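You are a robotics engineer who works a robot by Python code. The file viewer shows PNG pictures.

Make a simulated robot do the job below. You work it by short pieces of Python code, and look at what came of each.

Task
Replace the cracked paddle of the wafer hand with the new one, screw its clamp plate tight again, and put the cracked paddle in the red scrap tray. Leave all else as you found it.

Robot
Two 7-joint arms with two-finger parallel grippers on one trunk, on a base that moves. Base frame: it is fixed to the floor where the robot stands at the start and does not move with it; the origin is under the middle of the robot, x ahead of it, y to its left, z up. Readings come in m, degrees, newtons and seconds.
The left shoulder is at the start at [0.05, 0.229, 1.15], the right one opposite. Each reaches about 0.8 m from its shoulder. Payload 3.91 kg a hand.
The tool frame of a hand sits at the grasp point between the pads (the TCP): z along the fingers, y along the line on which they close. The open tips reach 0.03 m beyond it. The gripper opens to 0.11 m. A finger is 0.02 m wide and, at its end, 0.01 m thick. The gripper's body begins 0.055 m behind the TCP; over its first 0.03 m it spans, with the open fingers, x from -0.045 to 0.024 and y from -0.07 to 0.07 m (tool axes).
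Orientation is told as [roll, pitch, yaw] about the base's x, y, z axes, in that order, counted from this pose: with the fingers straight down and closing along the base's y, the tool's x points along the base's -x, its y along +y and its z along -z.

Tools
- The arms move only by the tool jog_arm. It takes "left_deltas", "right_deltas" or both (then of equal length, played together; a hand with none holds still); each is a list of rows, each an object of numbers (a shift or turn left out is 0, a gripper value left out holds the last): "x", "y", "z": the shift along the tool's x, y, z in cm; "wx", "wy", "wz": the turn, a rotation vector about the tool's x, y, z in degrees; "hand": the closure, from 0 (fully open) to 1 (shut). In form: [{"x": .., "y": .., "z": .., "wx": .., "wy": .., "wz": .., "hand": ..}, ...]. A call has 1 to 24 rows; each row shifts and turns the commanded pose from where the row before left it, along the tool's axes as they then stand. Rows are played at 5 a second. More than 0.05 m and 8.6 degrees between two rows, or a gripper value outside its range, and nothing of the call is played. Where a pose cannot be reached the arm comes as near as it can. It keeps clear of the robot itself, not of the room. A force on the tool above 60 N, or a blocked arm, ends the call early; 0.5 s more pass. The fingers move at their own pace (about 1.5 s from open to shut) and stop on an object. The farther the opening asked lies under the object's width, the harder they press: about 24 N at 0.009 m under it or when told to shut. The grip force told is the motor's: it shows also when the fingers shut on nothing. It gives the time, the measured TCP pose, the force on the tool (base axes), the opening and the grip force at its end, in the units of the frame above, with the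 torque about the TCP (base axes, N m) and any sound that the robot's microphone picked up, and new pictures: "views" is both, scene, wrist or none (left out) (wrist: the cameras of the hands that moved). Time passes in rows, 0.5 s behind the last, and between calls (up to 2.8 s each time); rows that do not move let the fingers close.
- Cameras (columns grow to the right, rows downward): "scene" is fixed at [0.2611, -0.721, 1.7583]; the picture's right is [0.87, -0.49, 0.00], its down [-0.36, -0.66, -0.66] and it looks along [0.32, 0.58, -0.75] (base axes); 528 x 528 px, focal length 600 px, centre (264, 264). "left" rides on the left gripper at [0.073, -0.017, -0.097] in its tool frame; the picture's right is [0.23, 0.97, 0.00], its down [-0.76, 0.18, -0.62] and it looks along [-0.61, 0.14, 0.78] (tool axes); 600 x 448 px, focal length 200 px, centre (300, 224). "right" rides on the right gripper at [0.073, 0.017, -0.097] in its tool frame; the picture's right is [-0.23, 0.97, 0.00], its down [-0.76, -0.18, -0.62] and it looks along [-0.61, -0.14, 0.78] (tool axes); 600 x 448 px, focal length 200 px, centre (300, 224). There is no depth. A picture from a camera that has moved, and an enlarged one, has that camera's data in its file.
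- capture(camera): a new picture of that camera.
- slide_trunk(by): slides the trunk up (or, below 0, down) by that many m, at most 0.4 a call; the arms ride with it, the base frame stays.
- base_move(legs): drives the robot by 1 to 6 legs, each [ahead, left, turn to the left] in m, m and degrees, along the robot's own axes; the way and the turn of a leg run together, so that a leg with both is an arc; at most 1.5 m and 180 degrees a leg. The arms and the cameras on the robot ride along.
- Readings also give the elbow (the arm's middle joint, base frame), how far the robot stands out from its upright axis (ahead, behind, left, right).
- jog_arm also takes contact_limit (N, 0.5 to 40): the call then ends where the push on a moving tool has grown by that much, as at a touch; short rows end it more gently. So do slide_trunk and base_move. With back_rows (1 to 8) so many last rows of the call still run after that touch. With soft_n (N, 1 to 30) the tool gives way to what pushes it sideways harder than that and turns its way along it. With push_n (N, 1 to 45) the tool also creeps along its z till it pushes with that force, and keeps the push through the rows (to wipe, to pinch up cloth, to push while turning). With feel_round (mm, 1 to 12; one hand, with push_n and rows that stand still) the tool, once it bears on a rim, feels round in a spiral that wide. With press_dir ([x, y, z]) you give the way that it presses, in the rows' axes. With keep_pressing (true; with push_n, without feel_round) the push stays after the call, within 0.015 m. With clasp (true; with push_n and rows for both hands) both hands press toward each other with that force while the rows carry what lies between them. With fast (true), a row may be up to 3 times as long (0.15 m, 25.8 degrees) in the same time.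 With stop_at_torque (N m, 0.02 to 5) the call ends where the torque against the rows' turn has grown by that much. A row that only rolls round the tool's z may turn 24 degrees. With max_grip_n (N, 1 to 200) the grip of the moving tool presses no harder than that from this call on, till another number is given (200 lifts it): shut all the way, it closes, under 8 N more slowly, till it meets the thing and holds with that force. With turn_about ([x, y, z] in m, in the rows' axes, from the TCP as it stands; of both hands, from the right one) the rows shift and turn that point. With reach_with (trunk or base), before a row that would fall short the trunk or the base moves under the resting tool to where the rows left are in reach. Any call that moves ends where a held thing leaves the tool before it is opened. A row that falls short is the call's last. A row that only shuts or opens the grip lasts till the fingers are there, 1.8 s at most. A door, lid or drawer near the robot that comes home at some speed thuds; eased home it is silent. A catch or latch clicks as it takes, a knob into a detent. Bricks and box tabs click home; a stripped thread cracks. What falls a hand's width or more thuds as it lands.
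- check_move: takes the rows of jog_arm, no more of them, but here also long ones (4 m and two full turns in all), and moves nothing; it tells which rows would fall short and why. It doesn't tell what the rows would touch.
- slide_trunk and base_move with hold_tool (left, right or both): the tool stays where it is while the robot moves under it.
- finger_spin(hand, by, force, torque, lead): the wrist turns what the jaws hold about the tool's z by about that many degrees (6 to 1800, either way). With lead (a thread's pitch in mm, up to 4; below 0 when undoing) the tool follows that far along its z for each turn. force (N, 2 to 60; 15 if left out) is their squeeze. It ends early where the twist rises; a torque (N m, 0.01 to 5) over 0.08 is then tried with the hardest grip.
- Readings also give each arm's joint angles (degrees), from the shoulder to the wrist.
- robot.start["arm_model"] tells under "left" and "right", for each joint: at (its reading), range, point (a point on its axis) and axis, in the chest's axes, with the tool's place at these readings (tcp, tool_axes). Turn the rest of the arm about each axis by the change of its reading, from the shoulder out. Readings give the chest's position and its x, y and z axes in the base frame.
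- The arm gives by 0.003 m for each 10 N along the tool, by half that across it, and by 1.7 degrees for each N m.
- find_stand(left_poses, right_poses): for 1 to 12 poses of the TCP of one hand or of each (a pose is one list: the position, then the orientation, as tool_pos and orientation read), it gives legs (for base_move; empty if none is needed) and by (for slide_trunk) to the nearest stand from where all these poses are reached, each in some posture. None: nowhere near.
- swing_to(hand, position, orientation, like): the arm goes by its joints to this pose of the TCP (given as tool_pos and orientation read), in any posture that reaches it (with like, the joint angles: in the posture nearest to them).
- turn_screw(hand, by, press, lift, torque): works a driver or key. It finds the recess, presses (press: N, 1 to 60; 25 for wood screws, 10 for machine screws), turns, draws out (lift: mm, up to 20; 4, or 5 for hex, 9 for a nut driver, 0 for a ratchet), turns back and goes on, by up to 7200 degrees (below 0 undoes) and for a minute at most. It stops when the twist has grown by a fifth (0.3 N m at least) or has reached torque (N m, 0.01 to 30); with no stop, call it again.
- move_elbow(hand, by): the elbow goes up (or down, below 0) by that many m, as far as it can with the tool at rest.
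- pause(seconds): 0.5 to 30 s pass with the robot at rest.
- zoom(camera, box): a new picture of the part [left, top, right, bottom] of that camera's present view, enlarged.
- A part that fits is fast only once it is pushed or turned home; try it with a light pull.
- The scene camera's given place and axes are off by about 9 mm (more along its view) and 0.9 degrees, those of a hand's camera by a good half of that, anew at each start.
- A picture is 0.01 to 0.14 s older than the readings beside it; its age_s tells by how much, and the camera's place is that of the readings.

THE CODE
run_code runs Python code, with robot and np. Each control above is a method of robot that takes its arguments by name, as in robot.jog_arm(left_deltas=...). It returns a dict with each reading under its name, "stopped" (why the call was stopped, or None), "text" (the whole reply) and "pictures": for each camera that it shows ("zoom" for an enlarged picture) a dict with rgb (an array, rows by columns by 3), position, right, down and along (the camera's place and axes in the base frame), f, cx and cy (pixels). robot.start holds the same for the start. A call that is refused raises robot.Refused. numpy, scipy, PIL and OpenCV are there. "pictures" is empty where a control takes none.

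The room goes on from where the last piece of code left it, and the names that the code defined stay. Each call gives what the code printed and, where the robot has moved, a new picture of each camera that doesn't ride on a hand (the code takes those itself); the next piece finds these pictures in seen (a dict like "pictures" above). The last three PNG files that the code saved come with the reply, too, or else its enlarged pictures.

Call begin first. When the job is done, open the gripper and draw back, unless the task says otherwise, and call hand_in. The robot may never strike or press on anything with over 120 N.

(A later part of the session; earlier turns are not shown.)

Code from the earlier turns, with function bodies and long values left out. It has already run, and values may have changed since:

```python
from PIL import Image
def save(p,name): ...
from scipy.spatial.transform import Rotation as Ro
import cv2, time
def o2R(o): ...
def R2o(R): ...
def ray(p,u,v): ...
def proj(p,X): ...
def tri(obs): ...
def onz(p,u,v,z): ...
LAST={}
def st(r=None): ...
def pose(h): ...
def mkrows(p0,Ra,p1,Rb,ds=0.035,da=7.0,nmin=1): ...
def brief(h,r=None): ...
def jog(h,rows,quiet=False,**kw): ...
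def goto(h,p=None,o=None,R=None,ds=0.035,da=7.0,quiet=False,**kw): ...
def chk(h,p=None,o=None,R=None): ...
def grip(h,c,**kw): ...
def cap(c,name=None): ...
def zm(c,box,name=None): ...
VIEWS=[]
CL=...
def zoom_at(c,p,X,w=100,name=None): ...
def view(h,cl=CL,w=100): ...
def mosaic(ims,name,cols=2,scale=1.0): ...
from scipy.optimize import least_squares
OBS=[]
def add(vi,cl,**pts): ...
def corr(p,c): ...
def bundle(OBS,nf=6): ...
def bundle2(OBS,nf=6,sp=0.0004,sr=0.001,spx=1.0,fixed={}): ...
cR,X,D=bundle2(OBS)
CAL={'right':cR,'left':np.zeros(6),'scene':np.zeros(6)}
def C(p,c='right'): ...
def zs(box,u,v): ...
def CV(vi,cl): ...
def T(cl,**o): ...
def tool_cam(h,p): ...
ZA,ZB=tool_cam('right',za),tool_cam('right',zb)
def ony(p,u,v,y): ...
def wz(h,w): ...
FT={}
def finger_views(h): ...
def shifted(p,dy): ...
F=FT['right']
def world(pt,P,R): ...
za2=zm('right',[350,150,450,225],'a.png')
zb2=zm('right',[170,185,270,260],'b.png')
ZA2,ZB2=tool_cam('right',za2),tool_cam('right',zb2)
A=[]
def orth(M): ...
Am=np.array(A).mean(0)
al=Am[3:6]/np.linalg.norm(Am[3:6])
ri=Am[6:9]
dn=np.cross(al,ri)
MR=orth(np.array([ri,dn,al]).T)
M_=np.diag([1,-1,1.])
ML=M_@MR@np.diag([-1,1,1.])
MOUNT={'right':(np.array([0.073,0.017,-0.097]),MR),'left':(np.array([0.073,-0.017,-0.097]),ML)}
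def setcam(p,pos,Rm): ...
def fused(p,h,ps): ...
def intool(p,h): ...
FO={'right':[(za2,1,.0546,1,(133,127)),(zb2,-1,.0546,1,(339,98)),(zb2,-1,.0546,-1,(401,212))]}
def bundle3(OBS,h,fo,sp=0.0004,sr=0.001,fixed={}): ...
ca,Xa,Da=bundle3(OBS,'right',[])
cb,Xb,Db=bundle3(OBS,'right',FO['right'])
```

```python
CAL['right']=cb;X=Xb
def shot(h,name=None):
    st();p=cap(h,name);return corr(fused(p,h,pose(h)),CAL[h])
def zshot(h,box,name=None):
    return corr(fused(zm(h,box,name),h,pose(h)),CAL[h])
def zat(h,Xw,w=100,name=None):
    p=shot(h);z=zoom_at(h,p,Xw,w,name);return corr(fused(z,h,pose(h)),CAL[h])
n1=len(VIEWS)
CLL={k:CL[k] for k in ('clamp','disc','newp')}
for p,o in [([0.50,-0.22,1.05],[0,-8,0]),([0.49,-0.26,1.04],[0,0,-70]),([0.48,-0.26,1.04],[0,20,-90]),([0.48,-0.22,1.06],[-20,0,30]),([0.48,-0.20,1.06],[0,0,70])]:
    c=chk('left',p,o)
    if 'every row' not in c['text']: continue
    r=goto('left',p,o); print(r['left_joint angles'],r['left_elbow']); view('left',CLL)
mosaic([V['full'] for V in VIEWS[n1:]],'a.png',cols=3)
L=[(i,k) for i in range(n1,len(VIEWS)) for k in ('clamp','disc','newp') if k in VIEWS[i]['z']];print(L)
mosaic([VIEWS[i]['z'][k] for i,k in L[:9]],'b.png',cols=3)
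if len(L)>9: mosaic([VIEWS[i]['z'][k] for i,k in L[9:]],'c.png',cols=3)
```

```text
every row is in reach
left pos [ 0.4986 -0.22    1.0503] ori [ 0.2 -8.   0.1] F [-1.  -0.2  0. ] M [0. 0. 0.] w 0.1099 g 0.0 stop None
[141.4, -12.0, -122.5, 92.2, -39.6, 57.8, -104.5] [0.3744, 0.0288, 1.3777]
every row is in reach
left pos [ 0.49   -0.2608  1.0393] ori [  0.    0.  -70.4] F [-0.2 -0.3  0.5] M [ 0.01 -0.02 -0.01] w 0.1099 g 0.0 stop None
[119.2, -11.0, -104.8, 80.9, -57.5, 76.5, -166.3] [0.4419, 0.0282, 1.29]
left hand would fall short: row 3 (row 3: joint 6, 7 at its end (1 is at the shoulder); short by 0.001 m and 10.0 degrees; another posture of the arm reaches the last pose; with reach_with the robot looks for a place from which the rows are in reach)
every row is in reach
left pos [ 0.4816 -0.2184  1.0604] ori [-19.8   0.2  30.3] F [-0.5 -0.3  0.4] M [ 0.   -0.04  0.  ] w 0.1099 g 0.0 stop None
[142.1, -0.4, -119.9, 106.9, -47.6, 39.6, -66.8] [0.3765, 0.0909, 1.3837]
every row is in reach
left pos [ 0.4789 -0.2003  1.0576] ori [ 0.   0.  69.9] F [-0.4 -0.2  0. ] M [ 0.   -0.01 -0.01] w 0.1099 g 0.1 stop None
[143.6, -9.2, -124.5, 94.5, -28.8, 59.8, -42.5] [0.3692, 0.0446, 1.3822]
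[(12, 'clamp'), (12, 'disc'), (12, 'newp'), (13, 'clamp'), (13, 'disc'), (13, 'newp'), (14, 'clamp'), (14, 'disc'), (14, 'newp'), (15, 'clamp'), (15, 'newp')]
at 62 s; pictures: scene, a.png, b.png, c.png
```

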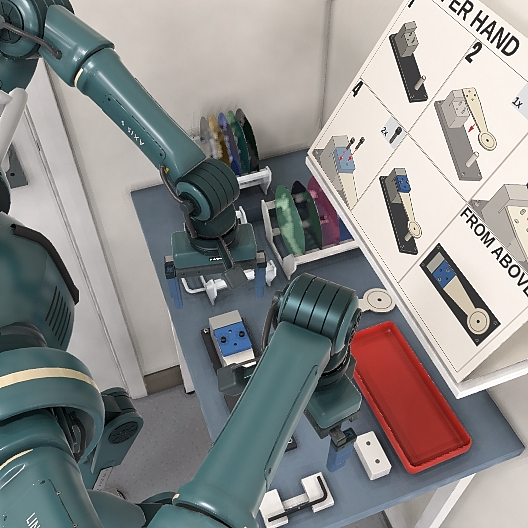

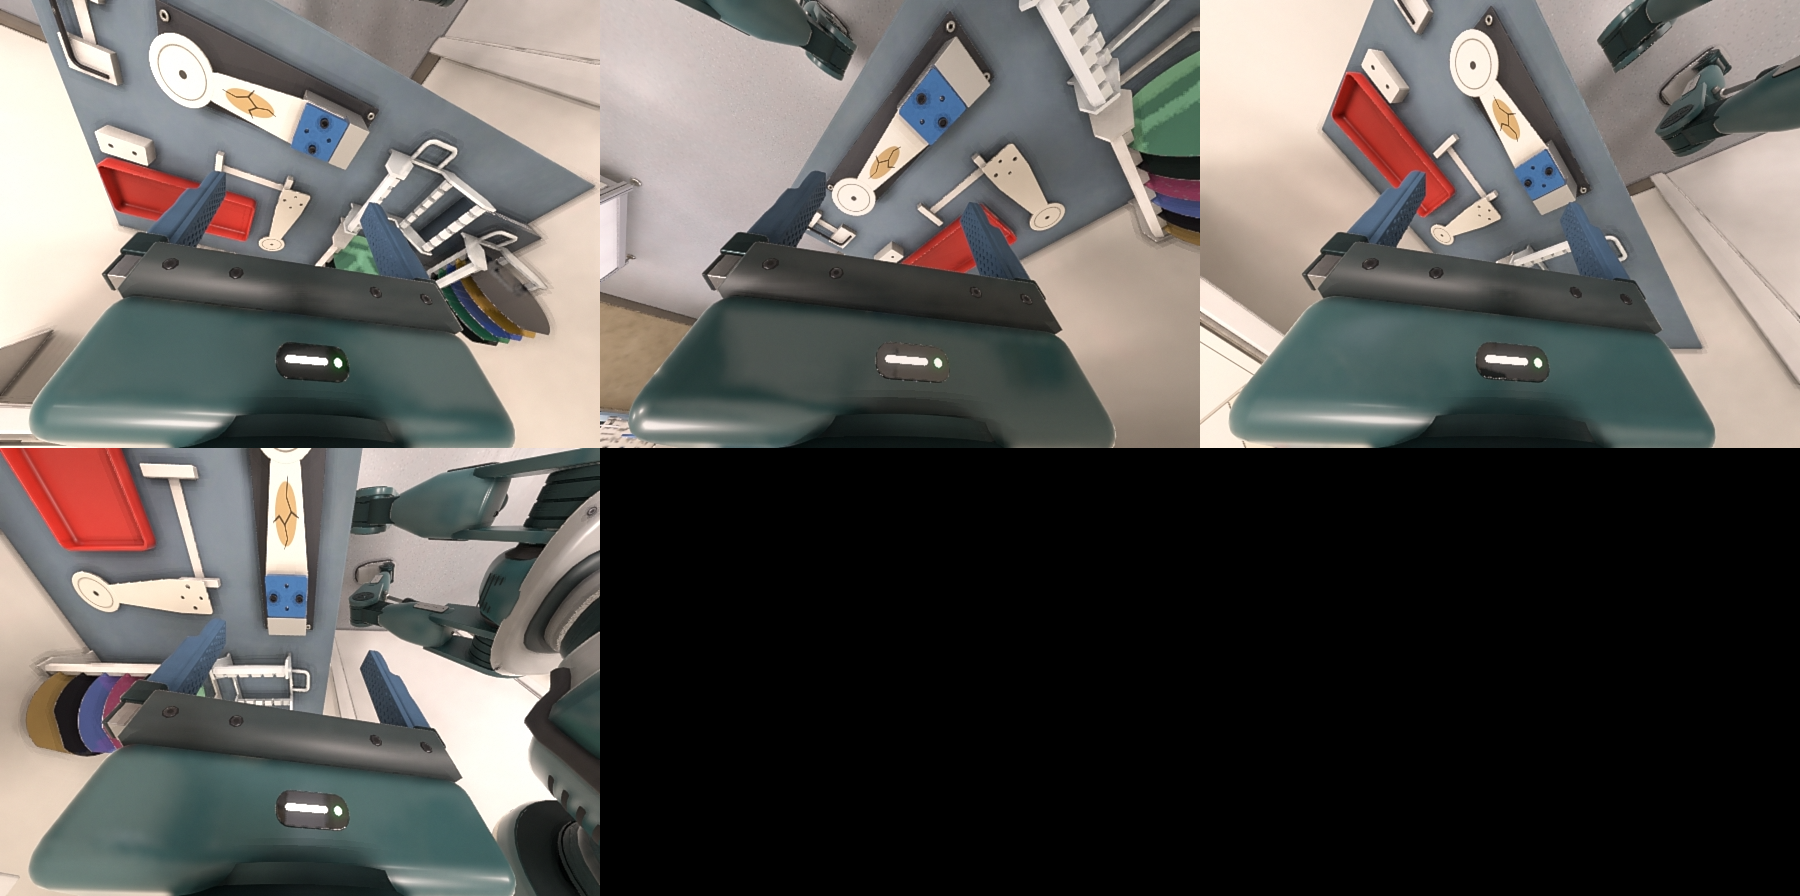

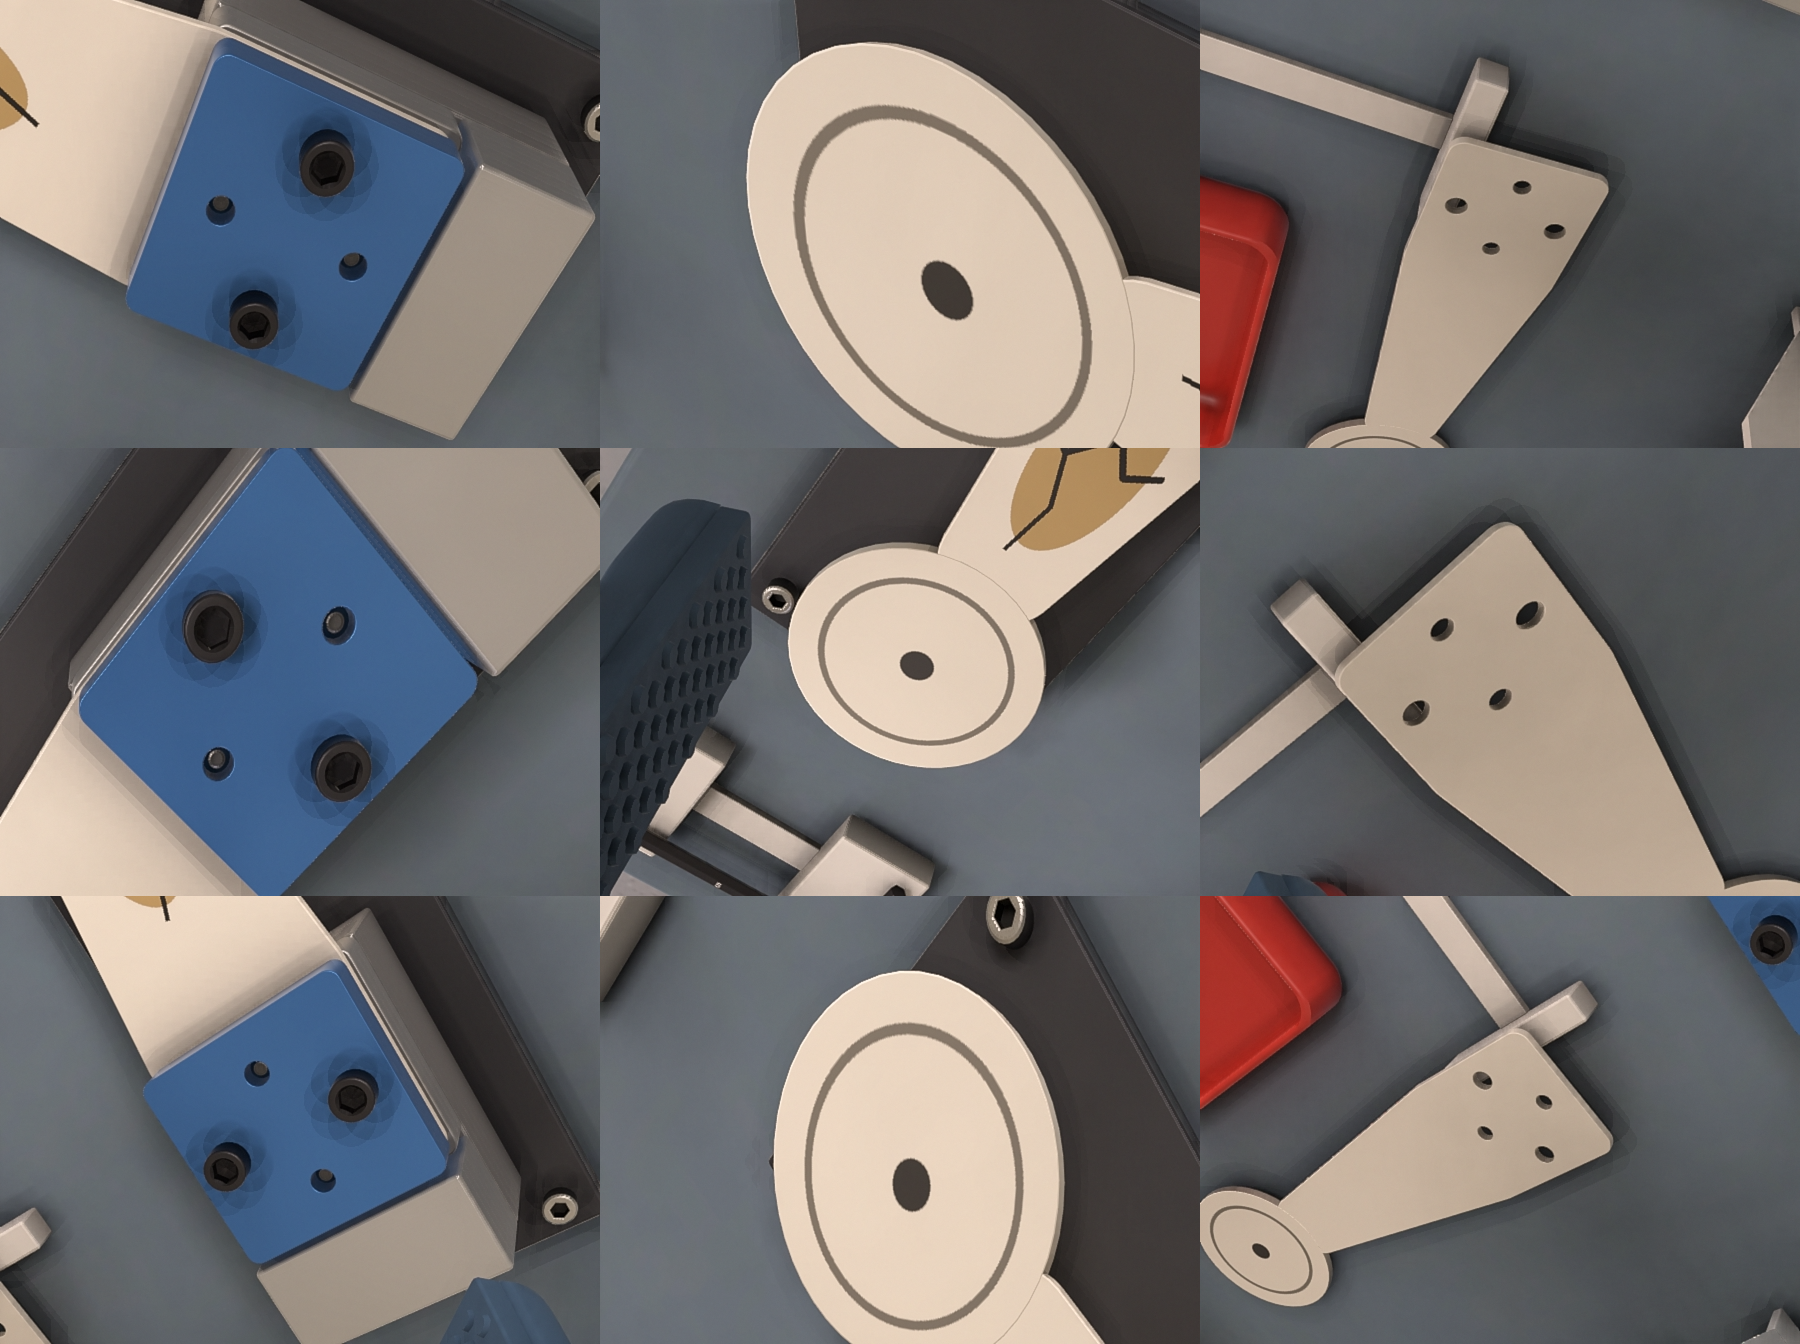

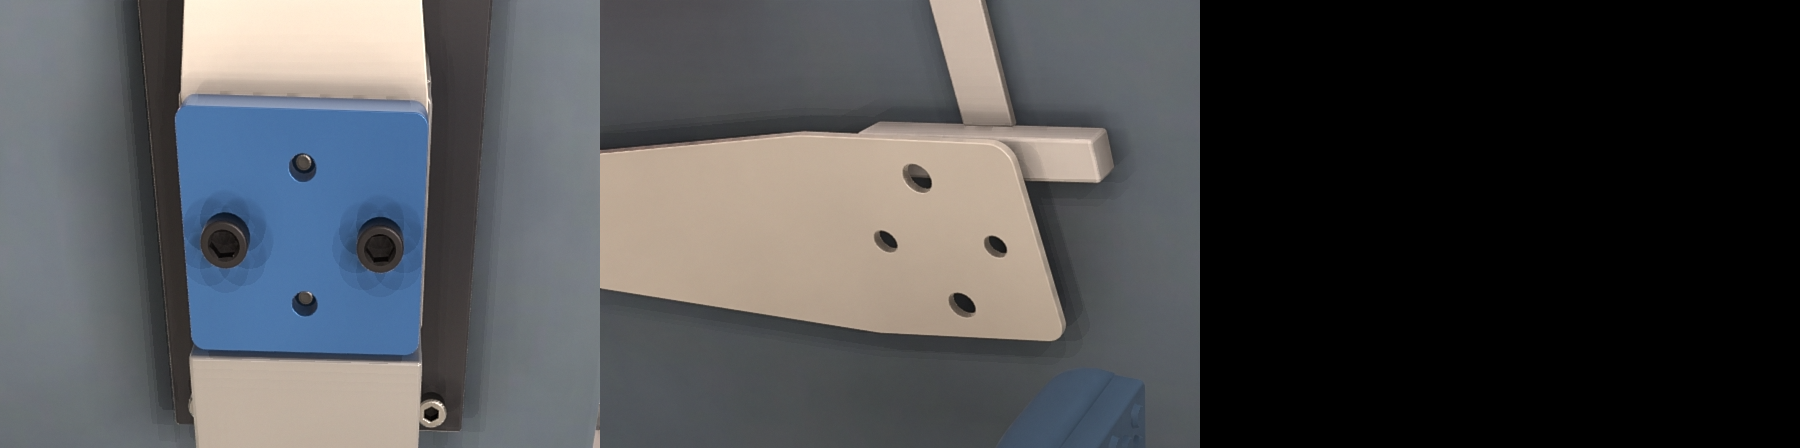

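```python
OBSR=list(OBS);OBS=[]
add(12,'clamp',E1=(353,267),E2=(220.5,211),F1=(326,169),F2=(253,326));add(12,'disc',A=(347,290.5));add(12,'newp',D1=(322,187),D2=(291,248),D3=(256,205.5),D4=(354.5,231))
add(13,'clamp',E1=(339,177.5),E2=(218.5,316),F1=(213.5,180),F2=(343,322));add(13,'disc',A=(317,217.5),G2=(177,152));add(13,'newp',D1=(242,181.5),D2=(300,251),D3=(216,265),D4=(330,167))
add(14,'clamp',E1=(323,284.5),E2=(256.5,177.5),F1=(351,203),F2=(225,273));add(14,'disc',A=(311,289));add(14,'newp',D1=(344,206),D2=(285,237),D3=(282.5,184.5),D4=(344.5,258),B=(61,355))
add(15,'clamp',E1=(304.5,304),E2=(302.5,167.5),F1=(380,248),F2=(224,244));add(15,'newp',D1=(395.5,246.5),D2=(286,241),D3=(317,178),D4=(362,305))
OBSL=list(OBS)
cl_,_,Dl=bundle3(OBSL,'left',[],fixed=X)
CAL['left']=cl_
goto('left',[0.42,-0.12,1.12],[0,0,30])
FT['left']=finger_views('left')
mosaic([z for w,row in FT['left'] for z in row][:7],'a.png',cols=3)
```

```text
c [  2.7359   0.7459 -12.942 ] [ 0.0638 -0.5921  0.3806] finger [0.0095 0.0007 0.029 ] sd [0.3139 0.3341 0.2552 1.047  0.8888 0.8339 3.     3.     3.    ] rms 0.3872142925598109 fres []
view sd 0.26016524761323434 0.032475284960694635
left pos [ 0.4216 -0.1198  1.1207] ori [-0.1  0.  29.9] F [ 0.7  0.  -0.3] M [ 0.02 -0.01  0.  ] w 0.1099 g 0.1 stop None
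0.3 0.0772 0.0
0.6 0.044 0.1
0.85 0.0169 0.0
1.0 0.0001 18.9
at 69 s; pictures: scene, a.png
```

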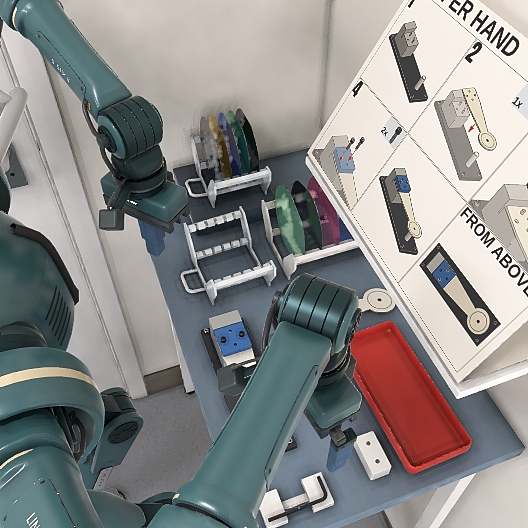

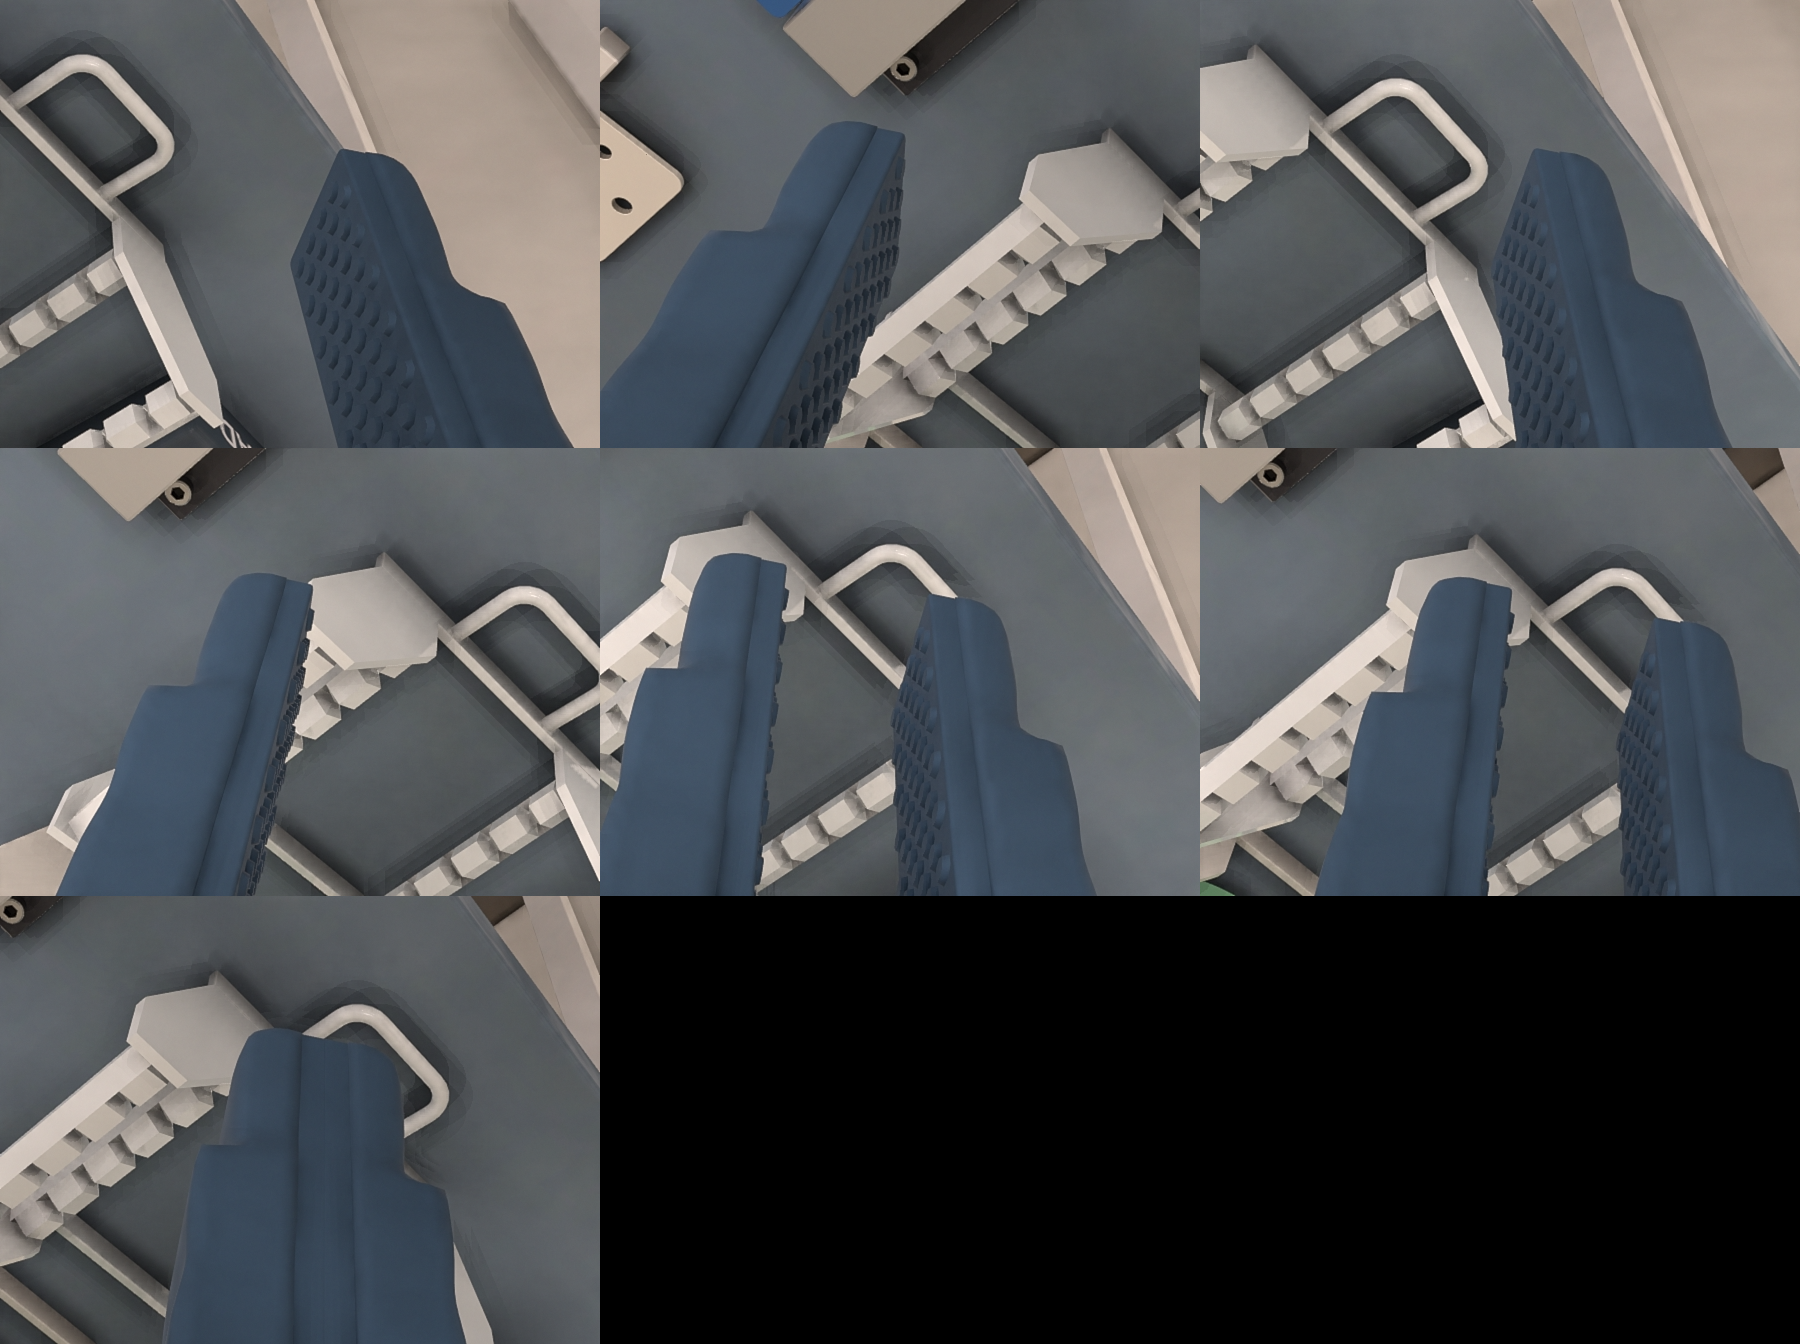

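```python
Fl=FT['left'];FO['left']=[]
for i,(a,b,c) in enumerate([((341,149),(305,134),(290,264)),((334,149),(312,136),(292,268)),((329,146),(311,140),(291,266))]):
    FO['left']+= [(Fl[i][1][0],1,Fl[i][0]/2,1,a),(Fl[i][1][1],-1,Fl[i][0]/2,1,b),(Fl[i][1][0],1,Fl[i][0]/2,-1,c)]
cl_,_,Dl=bundle3(OBSL,'left',FO['left'],fixed=X);CAL['left']=cl_
grip('left',0.72,quiet=True)
pt=intool(VIEWS[0]['full'],'right')
def onx(p,u,v,x):
    o,d=ray(p,u,v);return o+d*(x-o[0])/d[0]
print([onx(pt,u,v,0.024) for u,v in [(124,335),(483,300),(153,282),(440,241),(60,445),(578,440),(118,347),(490,308)]])
goto('right',[0.46,-0.48,1.03],[0,0,-95]);
grip('right',0.72,quiet=True)
r=goto('right',[0.455,-0.4797,0.95],[0,0,-189.4]);print(r['right_joint angles'],r['right_elbow'])
K1=shot('right','a.png');K2=zat('right',[0.47,-0.475,0.865],160,'b.png');K3=zat('right',[0.50,-0.465,0.865],100,'c.png')
```

```text
c [  2.7979   0.6993 -12.9643] [ 0.0648 -0.595   0.3683] finger [0.0097 0.0008 0.0282] sd [0.1736 0.3195 0.2465 1.039  0.8733 0.7884 0.1107 0.1128 0.4784] rms 0.3886341353946694 fres [ 0.2 -1.  -1.7  0.2  0.6 -0.1 -0.1 -1.3  0.5  1.3 -0.8 -1.2 -0.6 -0.6  0.9  0.8  1.5  1.3]
view sd 0.259561282479755 0.03282344624282545
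[array([ 0.024 , -0.0516, -0.0765]), array([ 0.024 ,  0.0524, -0.0783]), array([ 0.024 , -0.0546, -0.0559]), array([ 0.024 ,  0.0533, -0.0577]), array([ 0.024 , -0.0493, -0.1005]), array([ 0.024 ,  0.0506, -0.1015]), array([ 0.024 , -0.0509, -0.0801]), array([ 0.024 ,  0.0526, -0.0804])]
right pos [ 0.458  -0.4808  1.0299] ori [ -0.2  -0.1 -95. ] F [0.3 0.2 0.5] M [ 0.01  0.04 -0.01] w 0.1092 g 0.0 stop None
right pos [ 0.4565 -0.4798  0.948 ] ori [  0.    0.1 170.5] F [0.1 0.1 0.3] M [0.01 0.01 0.03] w 0.0305 g 0.3 stop None
[-16.3, 132.7, -7.9, 127.3, -66.4, 46.1, 40.6] [0.257, -0.5774, 1.3391]
at 79 s; pictures: scene, a.png, b.png, c.png
```

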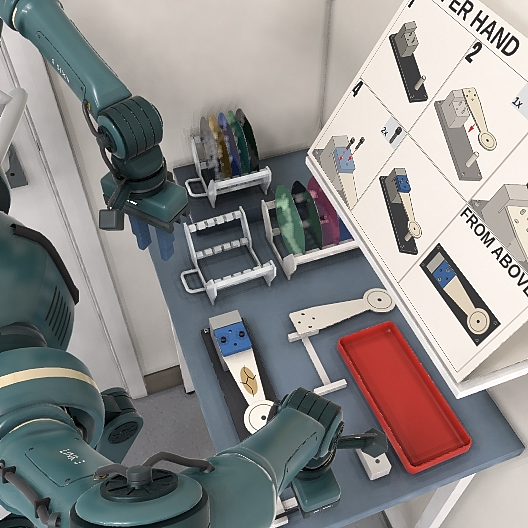

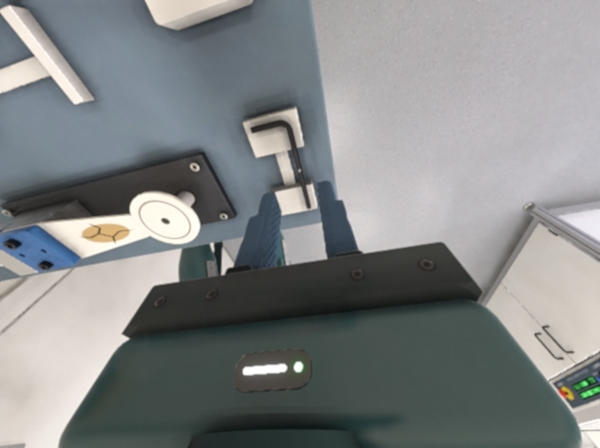

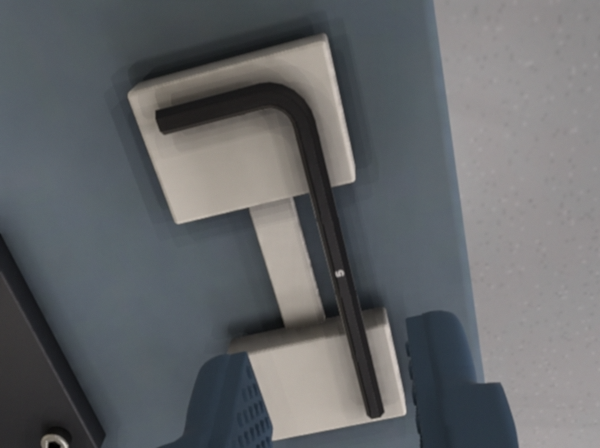

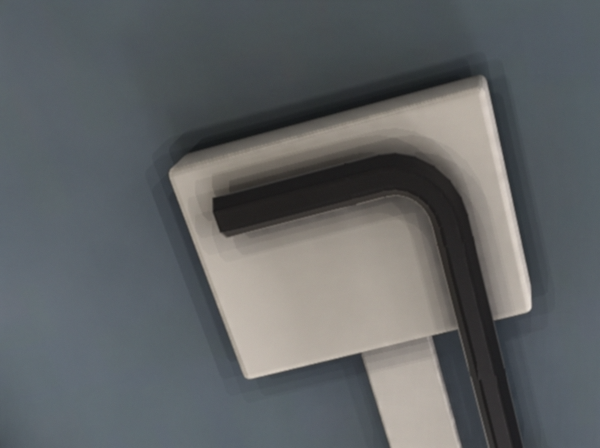

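```python
zk=0.8648
KEY0={n:onz(K2,u,v,z) for n,(u,v,z) in dict(label=(340,273,0.8673),long=(375,413,zk),short=(160,122,zk),mid=(315,165,zk),sh2=(250,97,zk),gap1=(310,194,0.862),gap2=(335,320,0.862)).items()}
for k,v in KEY0.items(): print(k,v)
d=KEY0['mid']-KEY0['long'];print(np.degrees(np.arctan2(d[1],d[0])));d=KEY0['short']-KEY0['sh2'];print(np.degrees(np.arctan2(d[1],d[0])))
def Rfrom(x,z):
    x=np.array(x,float);z=np.array(z,float);z/=np.linalg.norm(z);x-=z*(x@z);x/=np.linalg.norm(x);return np.array([x,np.cross(z,x),z]).T
for ang in (45,60,75):
    a=np.radians(ang)
    Rr_=Rfrom([-1,0,0],[0,np.sin(a),-np.cos(a)]);Rl_=Rfrom([-1,0,0],[0,-np.cos(a),-np.sin(a)])
    print(ang,R2o(Rr_),R2o(Rl_))
    print(robot.find_stand(right_poses=[[0.48,-0.25,1.08,*R2o(Rr_)]],left_poses=[[0.44,-0.22,1.09,*R2o(Rl_)]])['text'])
```

```text
label [ 0.4554 -0.4799  0.8673]
long [ 0.4092 -0.4722  0.8648]
short [ 0.505  -0.4546  0.8648]
mid [ 0.4822 -0.4844  0.8648]
sh2 [ 0.5017 -0.4766  0.8648]
gap1 [ 0.4755 -0.48    0.862 ]
gap2 [ 0.441  -0.4724  0.862 ]
-9.486179294873745
81.52907572435976
45 [45.  0.  0.] [-45.   0.   0.]
legs: []
by: 0.0
60 [60.  0.  0.] [-30.   0.   0.]
legs: []
by: 0.0
75 [75.  0.  0.] [-15.   0.   0.]
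legs: []
by: 0.0
at 79 s; pictures: scene
```

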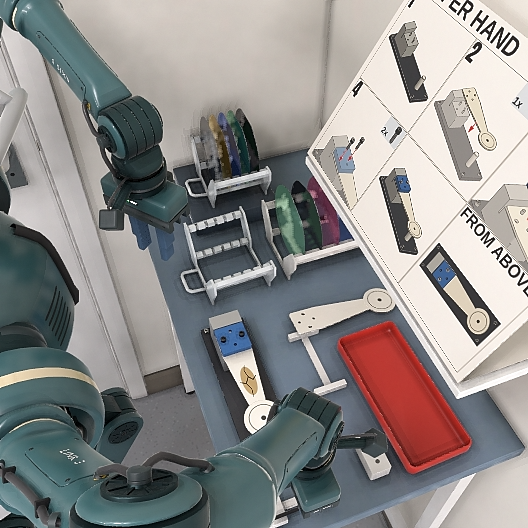

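```python
def fpose(h):
    st();p=cap(h);P,R=pose(h);t,M=MOUNT[h]
    Rc=orth(np.array([p['right'],p['down'],p['along']]).T)@M.T
    Rf=orth(R+Rc);Pc=p['position']-Rf@t
    Pf=(P+Pc)/2
    LAST[h+'_tool_pos']=list(Pf);LAST[h+'_orientation']=list(R2o(Rf))
    return Pf,Rf
def go(h,p=None,o=None,R=None,**kw):
    fpose(h);r=goto(h,p,o,R,quiet=True,**kw);P,Rf=fpose(h)
    print(h,'pos',P,'ori',np.round(R2o(Rf),2),'F',np.array(LAST[h+'_mean force']),'M',np.array(LAST[h+'_moment']),'w',LAST[h+'_width'],'g',LAST[h+'_grasp_force'],'stop',r['stopped']);return r
grip('right',0.80,quiet=True)
go('right',[0.4545,-0.4798,0.905],[0,0,-189.5],ds=0.02)
go('right',[0.4545,-0.4798,0.886],[0,0,-189.5],ds=0.005,contact_limit=4)
K4=zat('right',[0.465,-0.475,0.865],160,'a.png')
print(onz(K4,300,224,0.865))
```

```text
right pos [ 0.454  -0.4796  0.9058] ori [  0.01   0.13 170.75] F [-0.28 -0.07 -0.35] M [-0.01  0.    0.02] w 0.0216 g 0.2 stop None
right pos [ 0.4555 -0.4792  0.8854] ori [  0.04   0.11 170.08] F [-0.05 -0.3   0.03] M [-0.03  0.    0.  ] w 0.0216 g 0.0 stop None
[ 0.4649 -0.475   0.865 ]
at 84 s; pictures: scene, a.png
```

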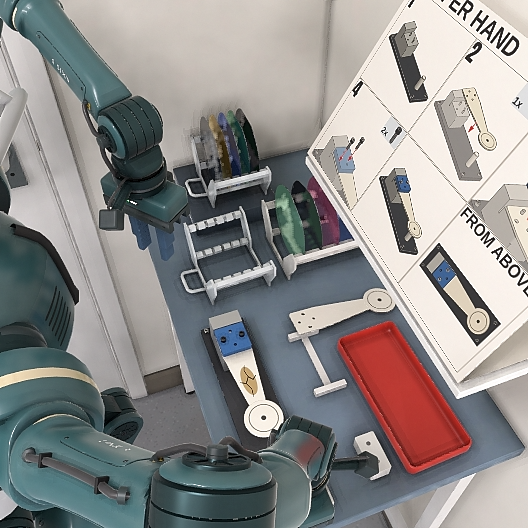

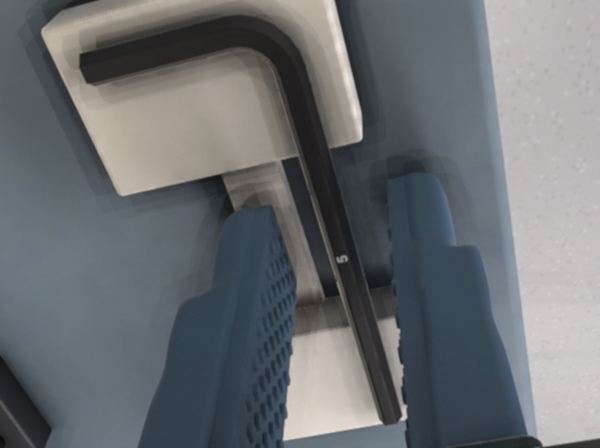

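```python
r=grip('right',1.0,max_grip_n=200)
KG=fpose('right');print(KG[0],R2o(KG[1]),LAST['right_mean force'])
K5=zat('right',[0.465,-0.475,0.865],160,'a.png')
jog('right',[dict(z=-0.5)]*2+[dict(z=-2.0)]*3)
P,R=fpose('right');K6=zat('right',P+R@[0.012,-0.005,0.02],160,'b.png')
```

```text
right pos [ 0.4555 -0.4786  0.8859] ori [  0.    0.1 170.1] F [ 0.   0.3 -0.6] M [ 0.01  0.   -0.01] w 0.0047 g 24.2 stop None
[ 0.4555 -0.4791  0.8854] [  0.0335   0.1107 170.0826] [0.15, -0.17, -0.14]
right pos [ 0.4549 -0.4793  0.9576] ori [ -0.1   0.  170.1] F [-0.3 -1.  -0.5] M [-0.03  0.02 -0.01] w 0.0047 g 23.5 stop None
at 89 s; pictures: scene, a.png, b.png
```

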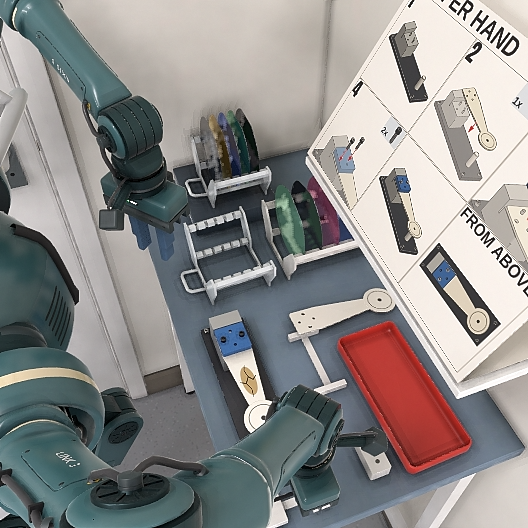

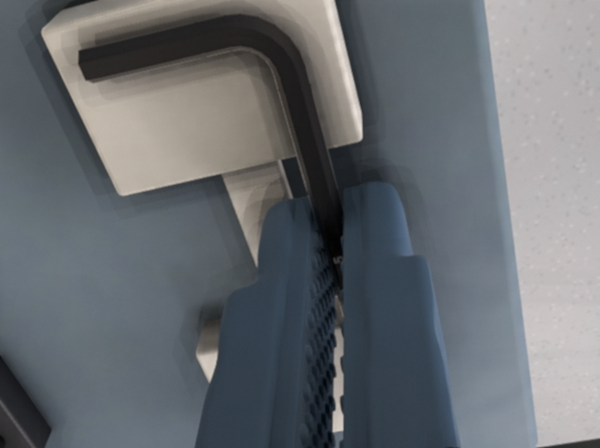

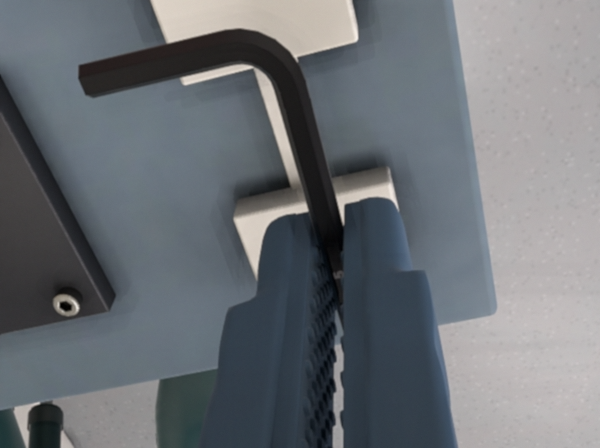

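```python
k6=intool(K6,'right')
for n,(u,v) in dict(tip=(82,80),s2=(200,52),l1=(303,130),l2=(325,225)).items(): print(n,onz(k6,u,v,0.0206))
go('right',[0.47,-0.42,1.05],[0,0,-100])
r=go('right',[0.50,-0.36,1.05],[0,0,-10]);print(r['right_joint angles'])
chk('right',[0.50,-0.29,1.03],[55,0,0])
```

```text
tip [ 0.0459 -0.0332  0.0206]
s2 [ 0.0457 -0.0124  0.0206]
l1 [0.0292 0.0005 0.0206]
l2 [ 0.0102 -0.0003  0.0206]
right pos [ 0.4701 -0.4212  1.0486] ori [  -0.14   -0.04 -100.23] F [ 0.11 -0.04 -0.41] M [-0.02  0.01 -0.01] w 0.0047 g 23.8 stop None
right pos [ 0.4989 -0.3599  1.05  ] ori [-0.19 -0.19 -9.77] F [ 0.25 -0.1  -0.29] M [-0.03  0.    0.  ] w 0.0047 g 23.8 stop None
[-32.7, 130.2, 40.1, 121.5, -61.3, 73.6, -118.5]
every row is in reach
at 97 s; pictures: scene
```

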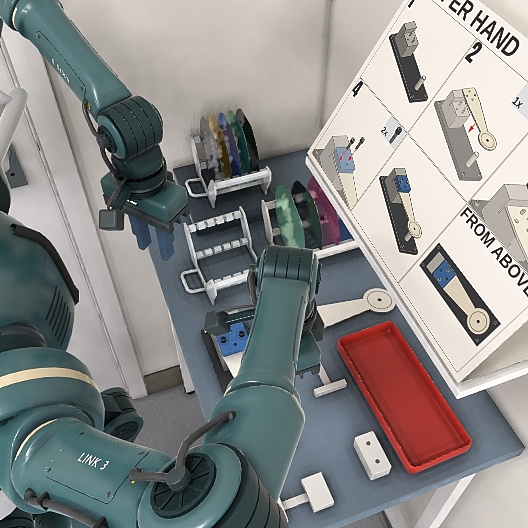

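```python
r=go('right',[0.51,-0.29,1.03],[55,0,0]);print(r['right_joint angles'],r['right_elbow'])
HR=fpose('right')
KCr=np.array([0.0458,0,0.0206])
KCl=np.array([0.005,0,0.013])
def left_target(HR,back=0):
    P,R=HR;corner=P+R@KCr
    Rl=Rfrom(R[:,0],-R[:,1]);return corner-Rl@(KCl+[0,0,back]),Rl
pl,Rl=left_target(HR,0.06);print(pl,R2o(Rl))
grip('left',0.8,quiet=True)
c=chk('left',pl,R=Rl)
if 'every row' in c['text']:
    r=go('left',pl,R=Rl);print(r['left_joint angles'],r['left_elbow'])
    chk('left',left_target(HR)[0],R=Rl)
    H1=shot('left','a.png');H2=shot('right','b.png')
```

```text
right pos [ 0.5104 -0.2897  1.0302] ori [55.04 -0.01 -0.15] F [-0.2  -0.25 -0.23] M [-0.06  0.    0.01] w 0.0047 g 23.4 stop None
[-57.5, 109.4, 51.1, 118.8, -31.7, 47.3, -162.5] [0.2837, -0.6359, 1.1983]
[ 0.4697 -0.2308  1.0783] [-34.969   -0.0175  -0.1481]
every row is in reach
left pos [ 0.4712 -0.2292  1.0793] ori [-34.95  -0.04  -0.21] F [-0.17 -0.5   0.52] M [-0.02 -0.02  0.02] w 0.022 g 0.0 stop None
[126.1, 13.3, -109.3, 110.1, -53.9, 36.2, -98.0] [0.4291, 0.1611, 1.3221]
every row is in reach
at 105 s; pictures: scene, a.png, b.png
```

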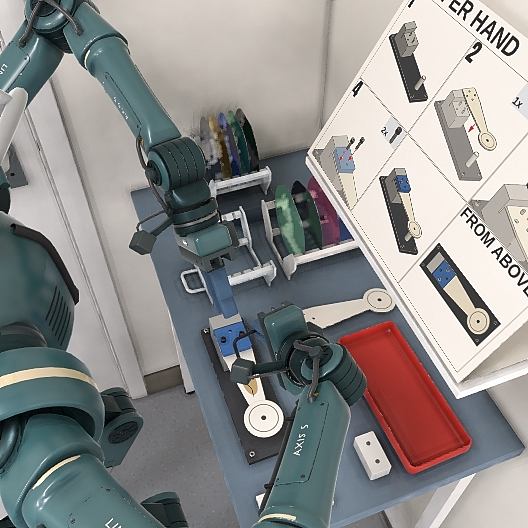

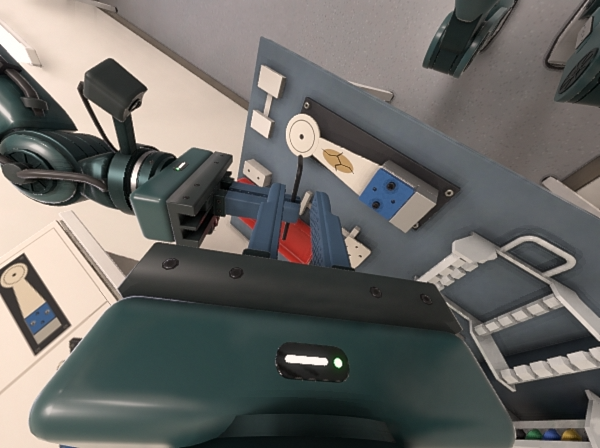

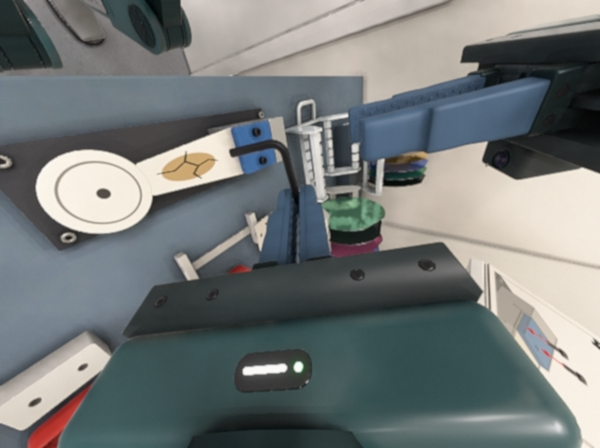

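```python
def draw(p,pts,name=None,col=(255,0,0),r=4):
    im=np.ascontiguousarray(p['rgb'].astype(np.uint8).copy())
    for Xw in pts:
        u,v=proj(p,Xw);cv2.drawMarker(im,(int(round(u)),int(round(v))),col,cv2.MARKER_CROSS,2*r+1,1)
    if name: Image.fromarray(im).save(name)
    return im
r=go('left',left_target(HR,0.028)[0],R=Rl,ds=0.01,contact_limit=5)
P,R=fpose('right');keypts=[P+R@k for k in ([0.0459,-0.0332,0.0206],[0.0458,-0.015,0.0206],[0.0458,0,0.0206],[0.03,0,0.0206],[0.015,0,0.0206])]
H1=zat('left',keypts[2],110);draw(H1,keypts,'a.png')
PL,RL=fpose('left');fp=[PL+RL@[sx*0.0096,sy*0.0118,0.0285] for sx in (1,-1) for sy in (1,-1)]
H2=zat('right',keypts[2],160);draw(H2,keypts+fp,'b.png')
print([RL.T@(k-PL) for k in keypts])
```

```text
left pos [ 0.4692 -0.2515  1.0507] ori [-34.91  -0.03  -0.25] F [ 0.29  0.02 -0.27] M [ 0.   -0.05  0.01] w 0.022 g 0.0 stop None
[array([0.0047, 0.0011, 0.0719]), array([0.0046, 0.0011, 0.0537]), array([0.0046, 0.0011, 0.0387]), array([-0.0112,  0.0011,  0.0387]), array([-0.0262,  0.0011,  0.0387])]
at 110 s; pictures: scene, a.png, b.png
```

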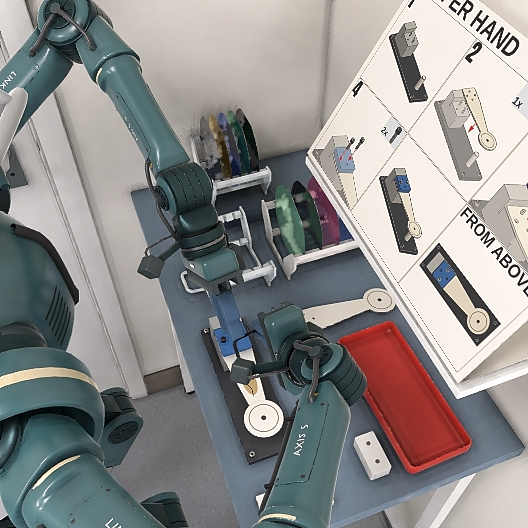

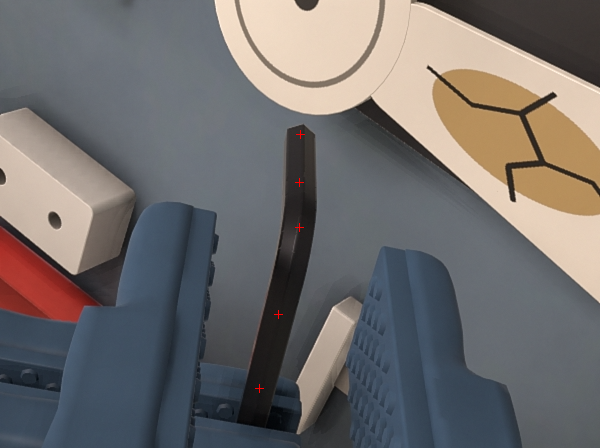

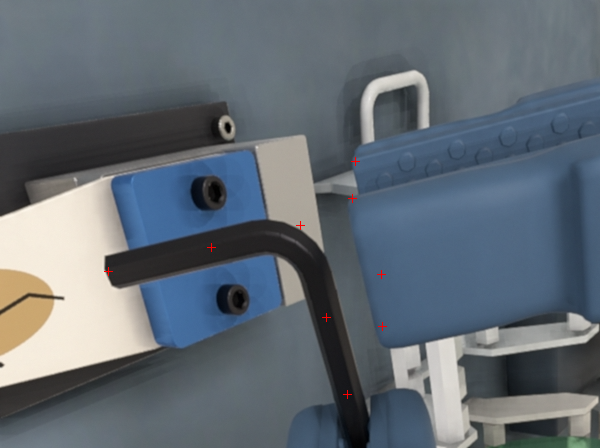

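```python
r=jog('left',[dict(x=-0.1,y=0.1,z=0.5)]+[dict(z=0.52)]*4,contact_limit=4)
P,R=fpose('right');keypts=[P+R@k for k in ([0.0459,-0.0332,0.0206],[0.0458,-0.015,0.0206],[0.0458,0,0.0206],[0.03,0,0.0206],[0.015,0,0.0206])]
PL,RL=fpose('left');print([RL.T@(k-PL) for k in keypts])
H1=zat('left',keypts[1],110);draw(H1,keypts,'a.png')
H2=zat('right',keypts[2],160);draw(H2,keypts,'b.png')
```

```text
left pos [ 0.4688 -0.2655  1.0296] ori [-34.9   0.   -0.3] F [ 0.   0.3 -0.6] M [ 0.   -0.02  0.  ] w 0.022 g 0.0 stop None
[array([ 0.005 , -0.0006,  0.0471]), array([ 0.0049, -0.0006,  0.0289]), array([ 0.0049, -0.0005,  0.0139]), array([-0.0109, -0.0005,  0.0139]), array([-0.0259, -0.0005,  0.0139])]
at 113 s; pictures: scene, a.png, b.png
```

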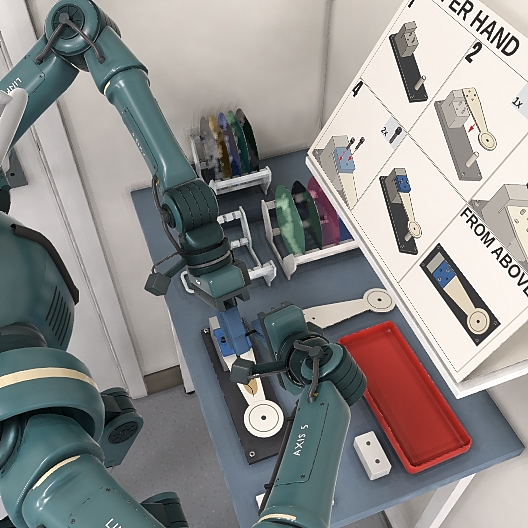

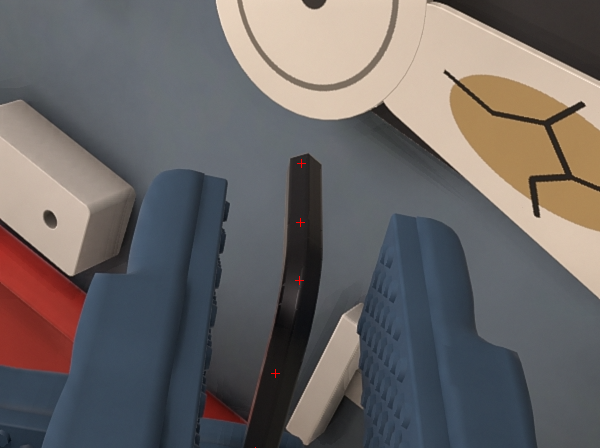

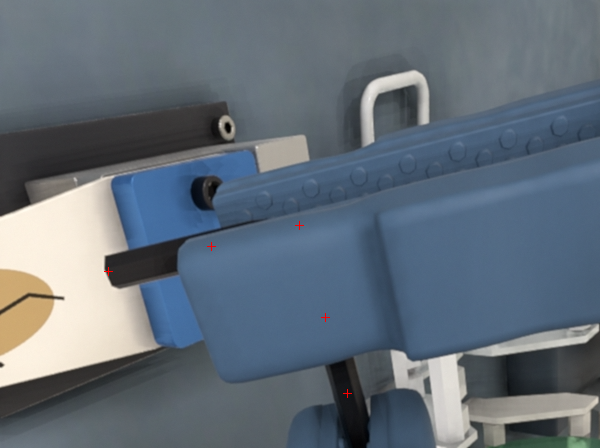

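```python
r=grip('left',1.0,max_grip_n=200);st();brief('left');brief('right');print(LAST['left_mean force'],LAST['right_mean force'])
HL=fpose('left');HR=fpose('right')
HJ=(list(LAST['left_joint angles']),list(LAST['right_joint angles']))
if 0.002<LAST['left_width']<0.007:
    grip('right',0.8)
    H2=zat('right',keypts[2],160);draw(H2,keypts,'b.png')
    jog('right',[dict(z=-1.5)]*4)
    H1=zat('left',keypts[1],100);draw(H1,keypts,'a.png')
    H3=zat('right',keypts[3],160);draw(H3,keypts,'c.png')
```

```text
left pos [ 0.469  -0.265   1.0294] ori [-34.9  -0.1  -0.3] F [-0.8  0.2  0.5] M [ 0.02  0.01 -0.02] w 0.0045 g 24.3 stop None
left pos [ 0.469  -0.265   1.0294] ori [-34.9  -0.1  -0.3] F [-1.   0.2 -0.1] M [0.03 0.   0.01] w 0.0045 g 24.0 stop None
right pos [ 0.5106 -0.2897  1.03  ] ori [55.  -0.1 -0.1] F [ 0.   0.  -0.1] M [ 0.02  0.   -0.01] w 0.0047 g 24.2 stop None
[0.2, -0.39, -0.15] [0.07, -0.05, -0.75]
right pos [ 0.5107 -0.2897  1.03  ] ori [55.  -0.1 -0.1] F [ 0.4 -0.5 -0.1] M [-0.03 -0.01  0.01] w 0.0218 g 0.0 stop None
right pos [ 0.5101 -0.3403  1.0647] ori [55.  -0.1 -0.1] F [ 0.  -0.5  0.6] M [-0.02 -0.02  0.  ] w 0.0218 g 0.0 stop None
at 119 s; pictures: scene, b.png, a.png, c.png
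```

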